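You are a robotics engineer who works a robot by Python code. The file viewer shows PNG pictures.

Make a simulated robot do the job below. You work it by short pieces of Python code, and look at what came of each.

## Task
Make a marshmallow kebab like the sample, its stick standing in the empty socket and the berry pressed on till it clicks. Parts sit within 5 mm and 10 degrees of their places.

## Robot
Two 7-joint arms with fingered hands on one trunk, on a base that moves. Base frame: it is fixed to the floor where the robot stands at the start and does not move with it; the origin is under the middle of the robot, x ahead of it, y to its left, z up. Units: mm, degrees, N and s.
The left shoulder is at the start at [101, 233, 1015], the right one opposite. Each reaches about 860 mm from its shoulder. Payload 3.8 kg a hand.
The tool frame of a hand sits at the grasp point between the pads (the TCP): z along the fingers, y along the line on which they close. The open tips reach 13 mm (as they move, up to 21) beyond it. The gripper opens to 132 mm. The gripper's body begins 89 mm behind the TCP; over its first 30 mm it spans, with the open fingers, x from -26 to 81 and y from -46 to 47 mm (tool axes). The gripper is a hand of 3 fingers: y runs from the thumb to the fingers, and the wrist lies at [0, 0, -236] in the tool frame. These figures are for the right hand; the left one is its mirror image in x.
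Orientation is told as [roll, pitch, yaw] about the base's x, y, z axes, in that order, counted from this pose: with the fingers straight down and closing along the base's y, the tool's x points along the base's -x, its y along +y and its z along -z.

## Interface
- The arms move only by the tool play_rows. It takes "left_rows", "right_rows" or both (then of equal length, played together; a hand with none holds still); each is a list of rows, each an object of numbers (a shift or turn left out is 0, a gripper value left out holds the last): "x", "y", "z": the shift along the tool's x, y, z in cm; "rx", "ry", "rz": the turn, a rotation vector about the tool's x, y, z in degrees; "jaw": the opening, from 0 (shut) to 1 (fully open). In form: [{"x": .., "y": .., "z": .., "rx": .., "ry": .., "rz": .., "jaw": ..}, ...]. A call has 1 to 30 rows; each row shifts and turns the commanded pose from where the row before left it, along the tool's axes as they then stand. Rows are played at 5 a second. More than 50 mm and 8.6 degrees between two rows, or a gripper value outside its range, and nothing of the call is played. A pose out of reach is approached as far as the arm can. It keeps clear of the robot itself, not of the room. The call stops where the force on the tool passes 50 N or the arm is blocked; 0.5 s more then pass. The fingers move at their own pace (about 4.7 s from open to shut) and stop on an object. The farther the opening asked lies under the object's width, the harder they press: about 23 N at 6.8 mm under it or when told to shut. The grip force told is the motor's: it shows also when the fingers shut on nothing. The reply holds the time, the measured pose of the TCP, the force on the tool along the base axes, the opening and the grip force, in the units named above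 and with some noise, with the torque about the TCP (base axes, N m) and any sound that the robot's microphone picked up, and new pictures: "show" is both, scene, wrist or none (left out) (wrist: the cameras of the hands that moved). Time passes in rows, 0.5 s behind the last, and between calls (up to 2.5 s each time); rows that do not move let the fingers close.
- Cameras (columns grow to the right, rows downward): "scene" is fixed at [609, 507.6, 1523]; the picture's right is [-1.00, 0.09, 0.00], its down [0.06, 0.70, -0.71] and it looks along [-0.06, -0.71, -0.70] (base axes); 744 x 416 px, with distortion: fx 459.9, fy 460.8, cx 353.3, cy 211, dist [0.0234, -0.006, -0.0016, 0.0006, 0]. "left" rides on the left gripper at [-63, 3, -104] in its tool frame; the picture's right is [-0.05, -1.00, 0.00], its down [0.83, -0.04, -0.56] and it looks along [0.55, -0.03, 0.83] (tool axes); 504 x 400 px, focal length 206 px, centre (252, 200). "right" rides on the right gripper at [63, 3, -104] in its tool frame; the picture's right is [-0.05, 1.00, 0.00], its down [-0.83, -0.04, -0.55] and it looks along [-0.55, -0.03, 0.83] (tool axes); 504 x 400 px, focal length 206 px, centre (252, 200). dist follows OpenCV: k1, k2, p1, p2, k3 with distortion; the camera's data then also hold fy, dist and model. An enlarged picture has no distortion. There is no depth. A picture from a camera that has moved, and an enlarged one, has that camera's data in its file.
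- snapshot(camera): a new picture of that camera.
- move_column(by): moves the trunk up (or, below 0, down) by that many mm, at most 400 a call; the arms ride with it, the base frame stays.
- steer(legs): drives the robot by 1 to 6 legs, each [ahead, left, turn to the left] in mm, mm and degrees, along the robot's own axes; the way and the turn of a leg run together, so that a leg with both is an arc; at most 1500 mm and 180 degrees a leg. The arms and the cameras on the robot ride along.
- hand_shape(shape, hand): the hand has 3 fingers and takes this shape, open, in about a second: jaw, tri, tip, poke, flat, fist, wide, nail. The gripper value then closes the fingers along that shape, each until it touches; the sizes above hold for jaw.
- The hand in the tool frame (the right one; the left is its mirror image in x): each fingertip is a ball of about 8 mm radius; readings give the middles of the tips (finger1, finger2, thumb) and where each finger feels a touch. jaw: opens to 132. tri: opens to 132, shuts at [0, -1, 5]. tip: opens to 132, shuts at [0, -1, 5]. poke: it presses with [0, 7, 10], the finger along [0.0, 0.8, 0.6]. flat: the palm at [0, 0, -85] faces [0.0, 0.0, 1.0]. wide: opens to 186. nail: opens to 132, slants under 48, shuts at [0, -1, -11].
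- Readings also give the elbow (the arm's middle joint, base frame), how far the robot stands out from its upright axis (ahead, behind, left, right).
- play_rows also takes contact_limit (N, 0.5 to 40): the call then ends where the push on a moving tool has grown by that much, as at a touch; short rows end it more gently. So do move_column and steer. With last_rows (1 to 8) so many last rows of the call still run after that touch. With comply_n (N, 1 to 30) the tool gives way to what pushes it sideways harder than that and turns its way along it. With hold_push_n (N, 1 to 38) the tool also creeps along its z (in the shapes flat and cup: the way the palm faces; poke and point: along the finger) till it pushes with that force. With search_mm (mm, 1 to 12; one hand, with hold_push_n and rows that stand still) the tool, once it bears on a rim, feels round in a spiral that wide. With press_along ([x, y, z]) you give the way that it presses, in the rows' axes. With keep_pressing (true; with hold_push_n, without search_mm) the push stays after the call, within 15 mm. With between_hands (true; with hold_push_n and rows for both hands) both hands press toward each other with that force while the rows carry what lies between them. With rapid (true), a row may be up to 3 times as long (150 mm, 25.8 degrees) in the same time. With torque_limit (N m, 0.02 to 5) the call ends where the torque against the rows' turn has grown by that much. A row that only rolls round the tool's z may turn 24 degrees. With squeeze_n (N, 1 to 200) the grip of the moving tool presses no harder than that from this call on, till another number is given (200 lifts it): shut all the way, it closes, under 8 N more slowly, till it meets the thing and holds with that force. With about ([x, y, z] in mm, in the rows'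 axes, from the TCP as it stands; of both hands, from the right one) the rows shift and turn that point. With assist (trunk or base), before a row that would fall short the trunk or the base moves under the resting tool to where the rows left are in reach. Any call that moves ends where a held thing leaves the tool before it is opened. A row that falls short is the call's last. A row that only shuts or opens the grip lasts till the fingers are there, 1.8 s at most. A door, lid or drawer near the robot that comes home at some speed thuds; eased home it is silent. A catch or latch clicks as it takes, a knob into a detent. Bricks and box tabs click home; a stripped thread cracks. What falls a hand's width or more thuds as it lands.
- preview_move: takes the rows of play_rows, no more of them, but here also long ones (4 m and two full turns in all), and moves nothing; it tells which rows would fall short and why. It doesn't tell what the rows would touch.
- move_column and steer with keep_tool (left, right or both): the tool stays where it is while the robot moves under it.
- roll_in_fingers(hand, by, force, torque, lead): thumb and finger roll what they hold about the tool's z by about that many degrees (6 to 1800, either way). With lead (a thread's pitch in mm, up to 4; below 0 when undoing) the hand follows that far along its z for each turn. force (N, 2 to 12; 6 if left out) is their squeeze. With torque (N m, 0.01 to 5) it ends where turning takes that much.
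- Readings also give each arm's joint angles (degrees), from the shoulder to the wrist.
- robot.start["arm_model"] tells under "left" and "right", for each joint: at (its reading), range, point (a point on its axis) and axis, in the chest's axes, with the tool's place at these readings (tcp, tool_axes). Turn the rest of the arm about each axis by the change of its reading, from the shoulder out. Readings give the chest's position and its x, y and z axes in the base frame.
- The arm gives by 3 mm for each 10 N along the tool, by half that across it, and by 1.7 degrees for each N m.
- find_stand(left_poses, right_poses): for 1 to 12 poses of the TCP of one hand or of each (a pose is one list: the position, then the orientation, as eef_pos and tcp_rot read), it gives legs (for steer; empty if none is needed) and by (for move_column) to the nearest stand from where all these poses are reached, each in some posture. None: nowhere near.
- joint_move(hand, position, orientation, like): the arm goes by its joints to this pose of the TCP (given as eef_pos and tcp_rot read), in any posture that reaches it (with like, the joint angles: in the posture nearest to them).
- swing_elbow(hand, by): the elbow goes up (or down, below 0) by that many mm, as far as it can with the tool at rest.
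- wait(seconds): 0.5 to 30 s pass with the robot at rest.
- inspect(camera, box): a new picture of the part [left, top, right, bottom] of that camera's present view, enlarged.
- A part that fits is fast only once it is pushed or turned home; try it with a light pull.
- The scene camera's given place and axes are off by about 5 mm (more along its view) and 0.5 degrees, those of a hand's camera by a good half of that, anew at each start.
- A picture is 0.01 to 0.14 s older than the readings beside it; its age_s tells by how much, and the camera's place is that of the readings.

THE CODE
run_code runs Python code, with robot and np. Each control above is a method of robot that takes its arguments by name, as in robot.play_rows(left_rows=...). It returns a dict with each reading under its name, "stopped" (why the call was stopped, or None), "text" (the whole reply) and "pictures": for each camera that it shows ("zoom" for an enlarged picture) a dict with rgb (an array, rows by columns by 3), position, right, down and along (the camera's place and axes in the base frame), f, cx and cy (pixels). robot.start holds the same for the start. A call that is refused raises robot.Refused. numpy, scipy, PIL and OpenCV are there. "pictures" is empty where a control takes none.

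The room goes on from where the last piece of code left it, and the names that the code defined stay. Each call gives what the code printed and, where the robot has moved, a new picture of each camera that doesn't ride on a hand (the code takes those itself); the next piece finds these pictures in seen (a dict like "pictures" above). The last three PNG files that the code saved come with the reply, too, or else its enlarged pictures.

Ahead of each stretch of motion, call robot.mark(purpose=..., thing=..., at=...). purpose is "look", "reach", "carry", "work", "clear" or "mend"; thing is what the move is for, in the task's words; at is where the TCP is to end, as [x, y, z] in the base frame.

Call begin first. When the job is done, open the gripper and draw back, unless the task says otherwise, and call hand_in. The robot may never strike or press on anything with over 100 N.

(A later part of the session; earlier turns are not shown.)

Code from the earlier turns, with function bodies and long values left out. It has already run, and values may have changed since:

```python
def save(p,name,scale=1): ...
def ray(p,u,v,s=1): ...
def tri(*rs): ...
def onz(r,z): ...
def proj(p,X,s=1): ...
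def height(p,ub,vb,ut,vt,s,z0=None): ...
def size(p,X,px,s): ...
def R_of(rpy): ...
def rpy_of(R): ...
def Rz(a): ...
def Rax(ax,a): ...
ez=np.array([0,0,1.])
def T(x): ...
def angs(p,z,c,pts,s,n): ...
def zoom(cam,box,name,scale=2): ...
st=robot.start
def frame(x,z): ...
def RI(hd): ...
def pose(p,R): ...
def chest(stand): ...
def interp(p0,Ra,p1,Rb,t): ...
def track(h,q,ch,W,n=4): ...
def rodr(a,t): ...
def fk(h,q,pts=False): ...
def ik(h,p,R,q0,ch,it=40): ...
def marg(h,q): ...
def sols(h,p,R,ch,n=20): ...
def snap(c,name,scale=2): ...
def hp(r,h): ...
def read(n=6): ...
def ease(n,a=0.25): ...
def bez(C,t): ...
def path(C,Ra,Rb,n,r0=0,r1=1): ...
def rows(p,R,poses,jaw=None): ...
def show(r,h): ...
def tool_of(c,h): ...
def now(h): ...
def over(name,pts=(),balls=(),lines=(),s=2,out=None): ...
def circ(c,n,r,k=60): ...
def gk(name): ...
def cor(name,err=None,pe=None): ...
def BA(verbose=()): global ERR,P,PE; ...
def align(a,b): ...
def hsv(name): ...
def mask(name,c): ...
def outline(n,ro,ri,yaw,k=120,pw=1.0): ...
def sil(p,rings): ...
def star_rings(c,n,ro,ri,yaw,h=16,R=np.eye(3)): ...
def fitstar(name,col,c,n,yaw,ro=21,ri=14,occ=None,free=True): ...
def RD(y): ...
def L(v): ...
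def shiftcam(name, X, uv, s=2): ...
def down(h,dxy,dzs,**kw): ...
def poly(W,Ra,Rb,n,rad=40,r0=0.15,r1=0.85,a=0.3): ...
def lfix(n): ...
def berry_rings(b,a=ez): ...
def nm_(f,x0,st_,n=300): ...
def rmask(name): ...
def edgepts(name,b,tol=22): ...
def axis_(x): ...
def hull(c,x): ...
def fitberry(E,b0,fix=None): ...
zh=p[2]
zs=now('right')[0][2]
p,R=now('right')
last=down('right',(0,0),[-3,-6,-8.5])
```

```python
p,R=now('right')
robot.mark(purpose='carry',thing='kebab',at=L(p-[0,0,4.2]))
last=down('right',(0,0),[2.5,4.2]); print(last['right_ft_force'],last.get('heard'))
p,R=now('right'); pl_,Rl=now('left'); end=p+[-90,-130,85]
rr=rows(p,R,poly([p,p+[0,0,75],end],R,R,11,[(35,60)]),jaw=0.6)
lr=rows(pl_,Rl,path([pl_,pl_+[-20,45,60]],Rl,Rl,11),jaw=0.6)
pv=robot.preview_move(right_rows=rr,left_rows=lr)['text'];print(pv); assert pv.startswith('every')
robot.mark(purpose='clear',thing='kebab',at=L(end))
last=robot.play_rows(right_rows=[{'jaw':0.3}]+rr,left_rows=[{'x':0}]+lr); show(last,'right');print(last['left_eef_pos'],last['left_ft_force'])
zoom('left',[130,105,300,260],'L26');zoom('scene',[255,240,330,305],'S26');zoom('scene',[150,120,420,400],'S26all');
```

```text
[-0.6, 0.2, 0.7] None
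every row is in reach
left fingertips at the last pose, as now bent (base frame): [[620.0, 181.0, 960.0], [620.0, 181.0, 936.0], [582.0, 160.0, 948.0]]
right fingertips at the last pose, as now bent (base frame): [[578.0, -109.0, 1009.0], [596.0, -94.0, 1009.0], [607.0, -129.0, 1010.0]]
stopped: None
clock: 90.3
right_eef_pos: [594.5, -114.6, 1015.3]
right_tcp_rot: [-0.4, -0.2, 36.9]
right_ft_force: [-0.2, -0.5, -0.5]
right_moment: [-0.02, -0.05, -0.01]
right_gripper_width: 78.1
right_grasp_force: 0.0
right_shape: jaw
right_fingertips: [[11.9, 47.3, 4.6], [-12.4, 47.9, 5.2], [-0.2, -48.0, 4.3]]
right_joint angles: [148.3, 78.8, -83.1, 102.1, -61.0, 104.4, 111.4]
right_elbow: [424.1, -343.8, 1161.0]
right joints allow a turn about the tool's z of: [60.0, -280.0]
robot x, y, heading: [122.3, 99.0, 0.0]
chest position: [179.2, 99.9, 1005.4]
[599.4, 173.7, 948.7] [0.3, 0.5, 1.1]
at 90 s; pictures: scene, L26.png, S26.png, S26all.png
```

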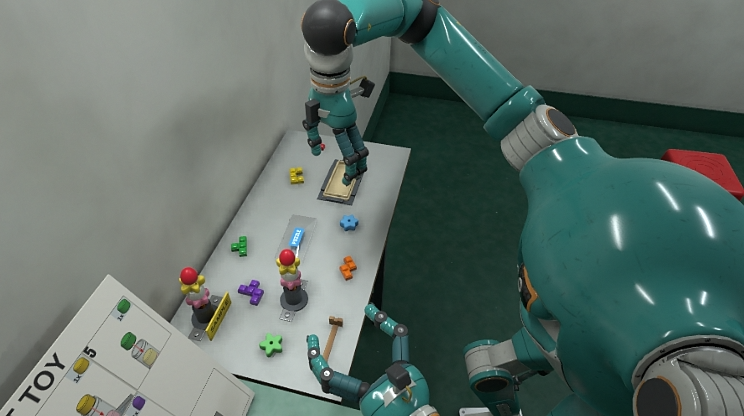

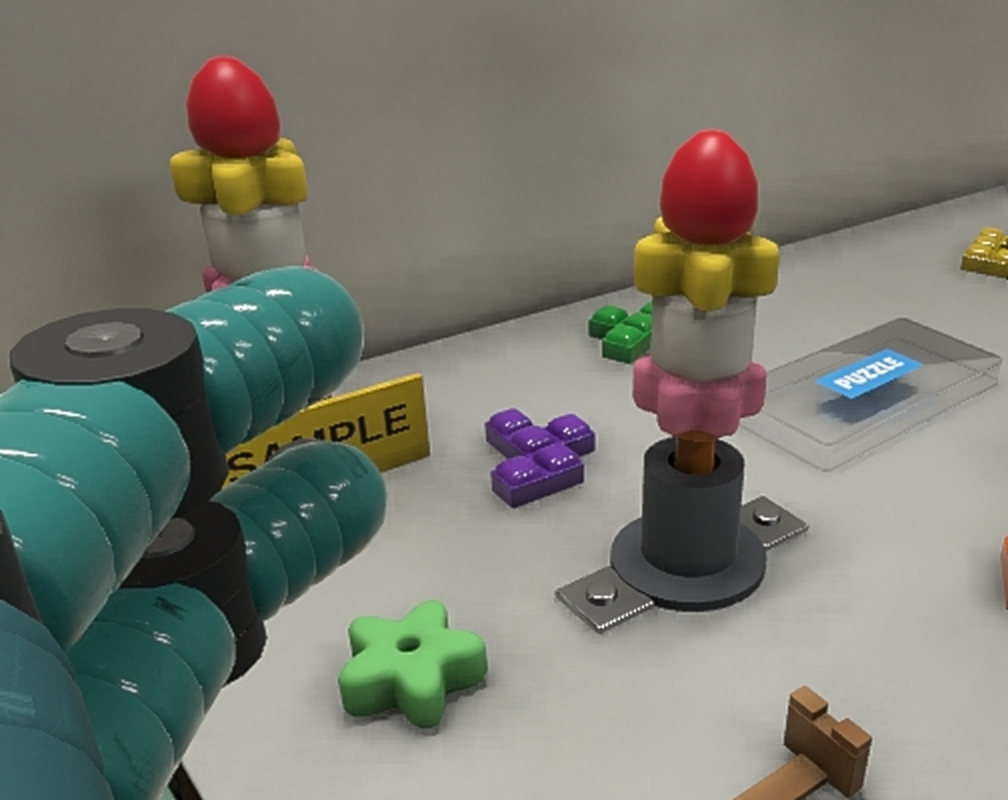

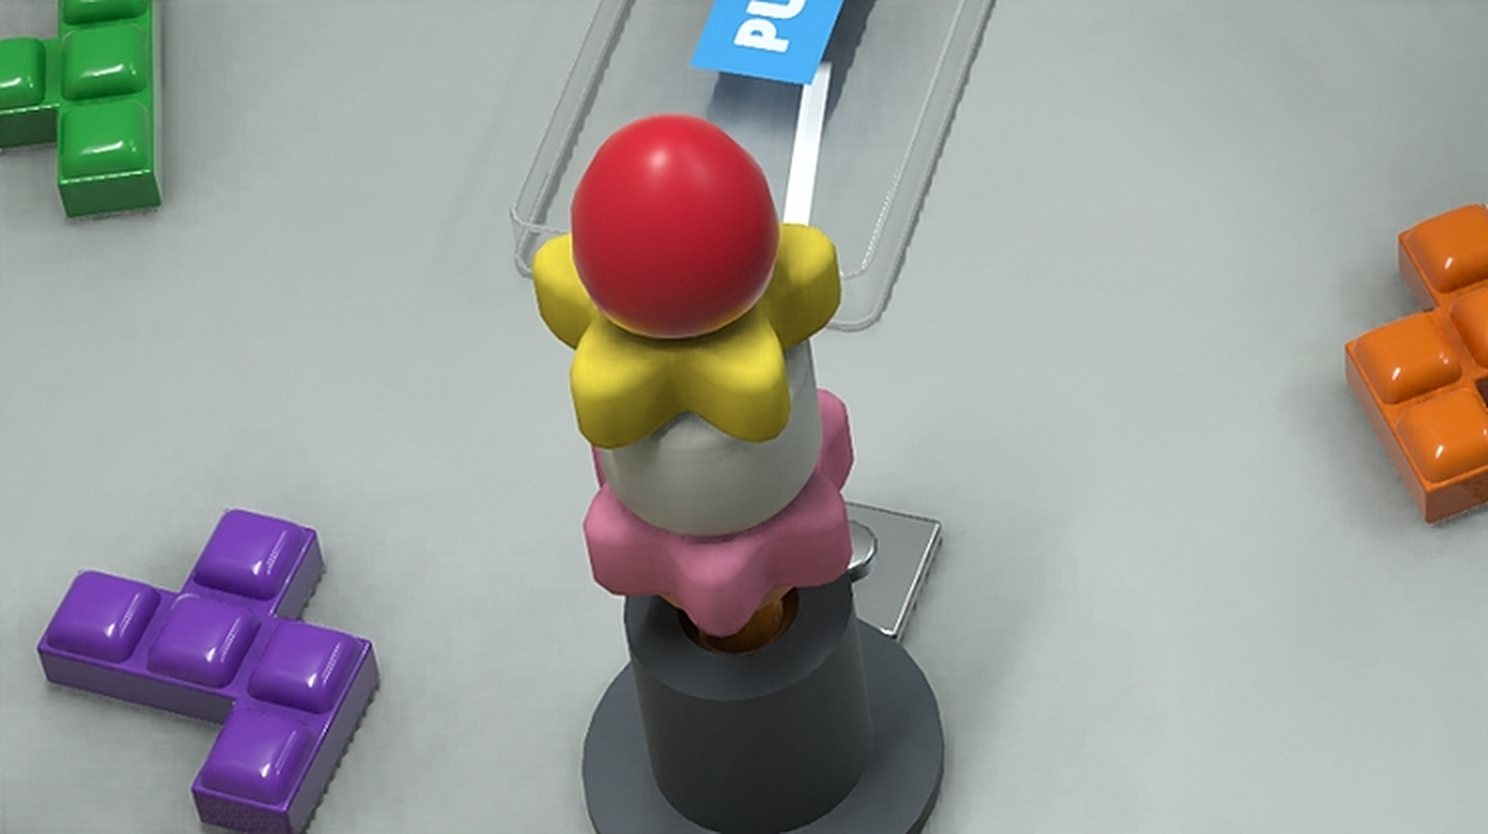

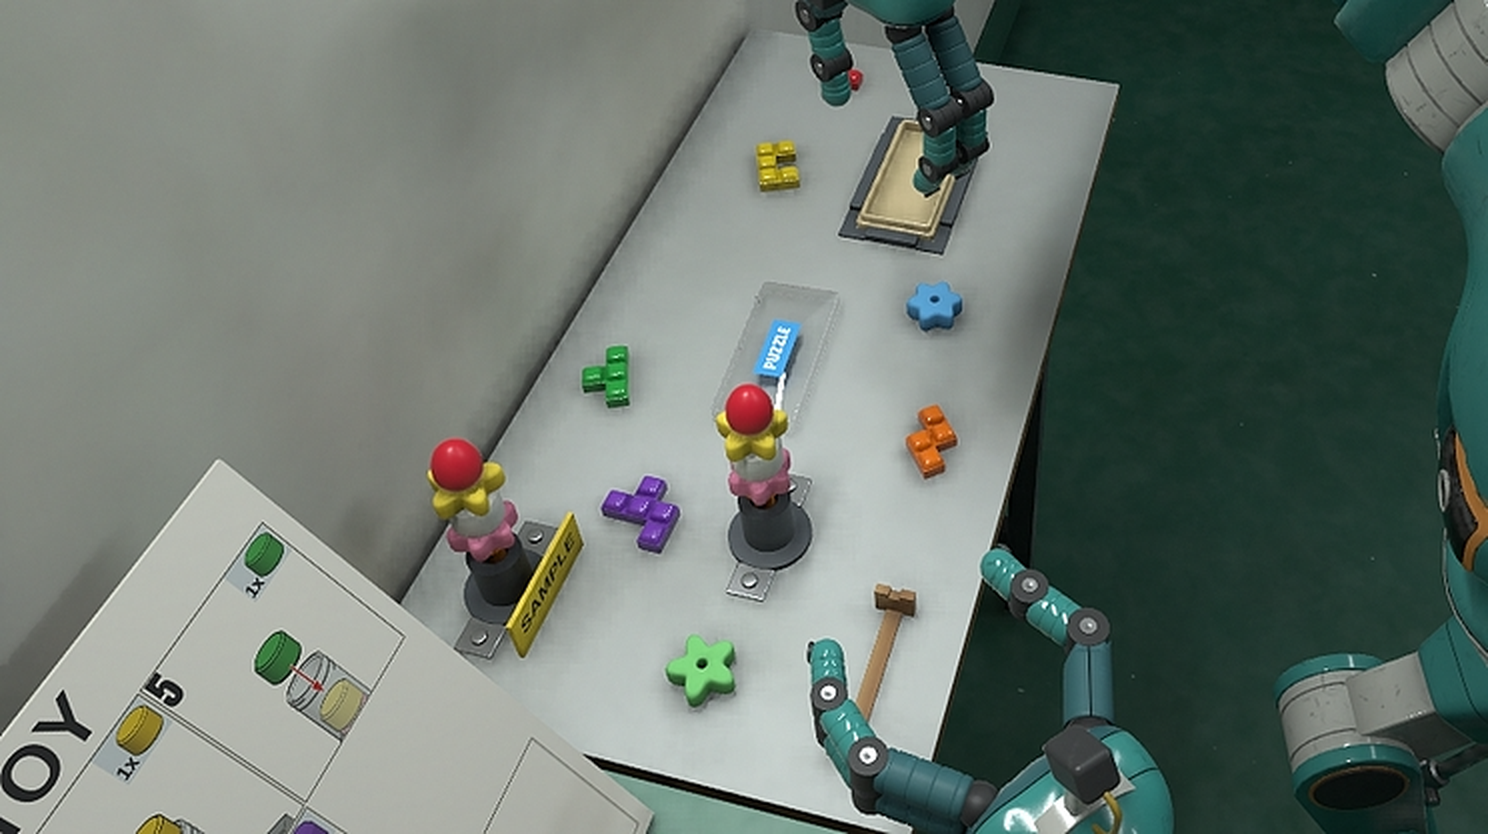

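```python
for nm,A in [('s',np.array([*P['sberry'][:2],0])),('S26',np.array([*P['sock'][:2],0]))]:
    fitstar(nm,'pink',A+[0,0,867],6,None,ro=20,ri=14.3,occ=[circ(A+[0,0,z],ez,16 if z<897 else 23) for z in range(874,940,3)])
    fitstar(nm,'yellow',A+[0,0,907],5,None,ri=11.5,occ=[circ(A+[0,0,z],ez,14) for z in range(915,940,3)])
print('sample berry',tri(ray(cor('s'),620,180,2),ray(cor('L26'),233,107,2)))
print('my berry',tri(ray(cor('S26'),675,226,2),ray(cor('L26'),709,187,2)),'socket',P['sock'])
```

```text
s pink [30.3 -0.2  0.8 -0.2 -0.1] 0.082
s yellow [54.4 -0.1  0.7 -0.4  0.1] 0.03
S26 pink [28.9 -0.1  0.7 -0.2  0. ] 0.035
S26 yellow [52.2 -0.6  0.5 -0.4  0.3] 0.028
sample berry (array([839.7,  42.8, 927.7]), [0.4, 0.4])
my berry (array([683.1,  19. , 927.4]), [0.1, 0.1]) socket [683.5  17.5 840.6]
at 90 s; pictures: none, as the robot has not moved
```

Request:
hand_in()

```text
Handed in.
```

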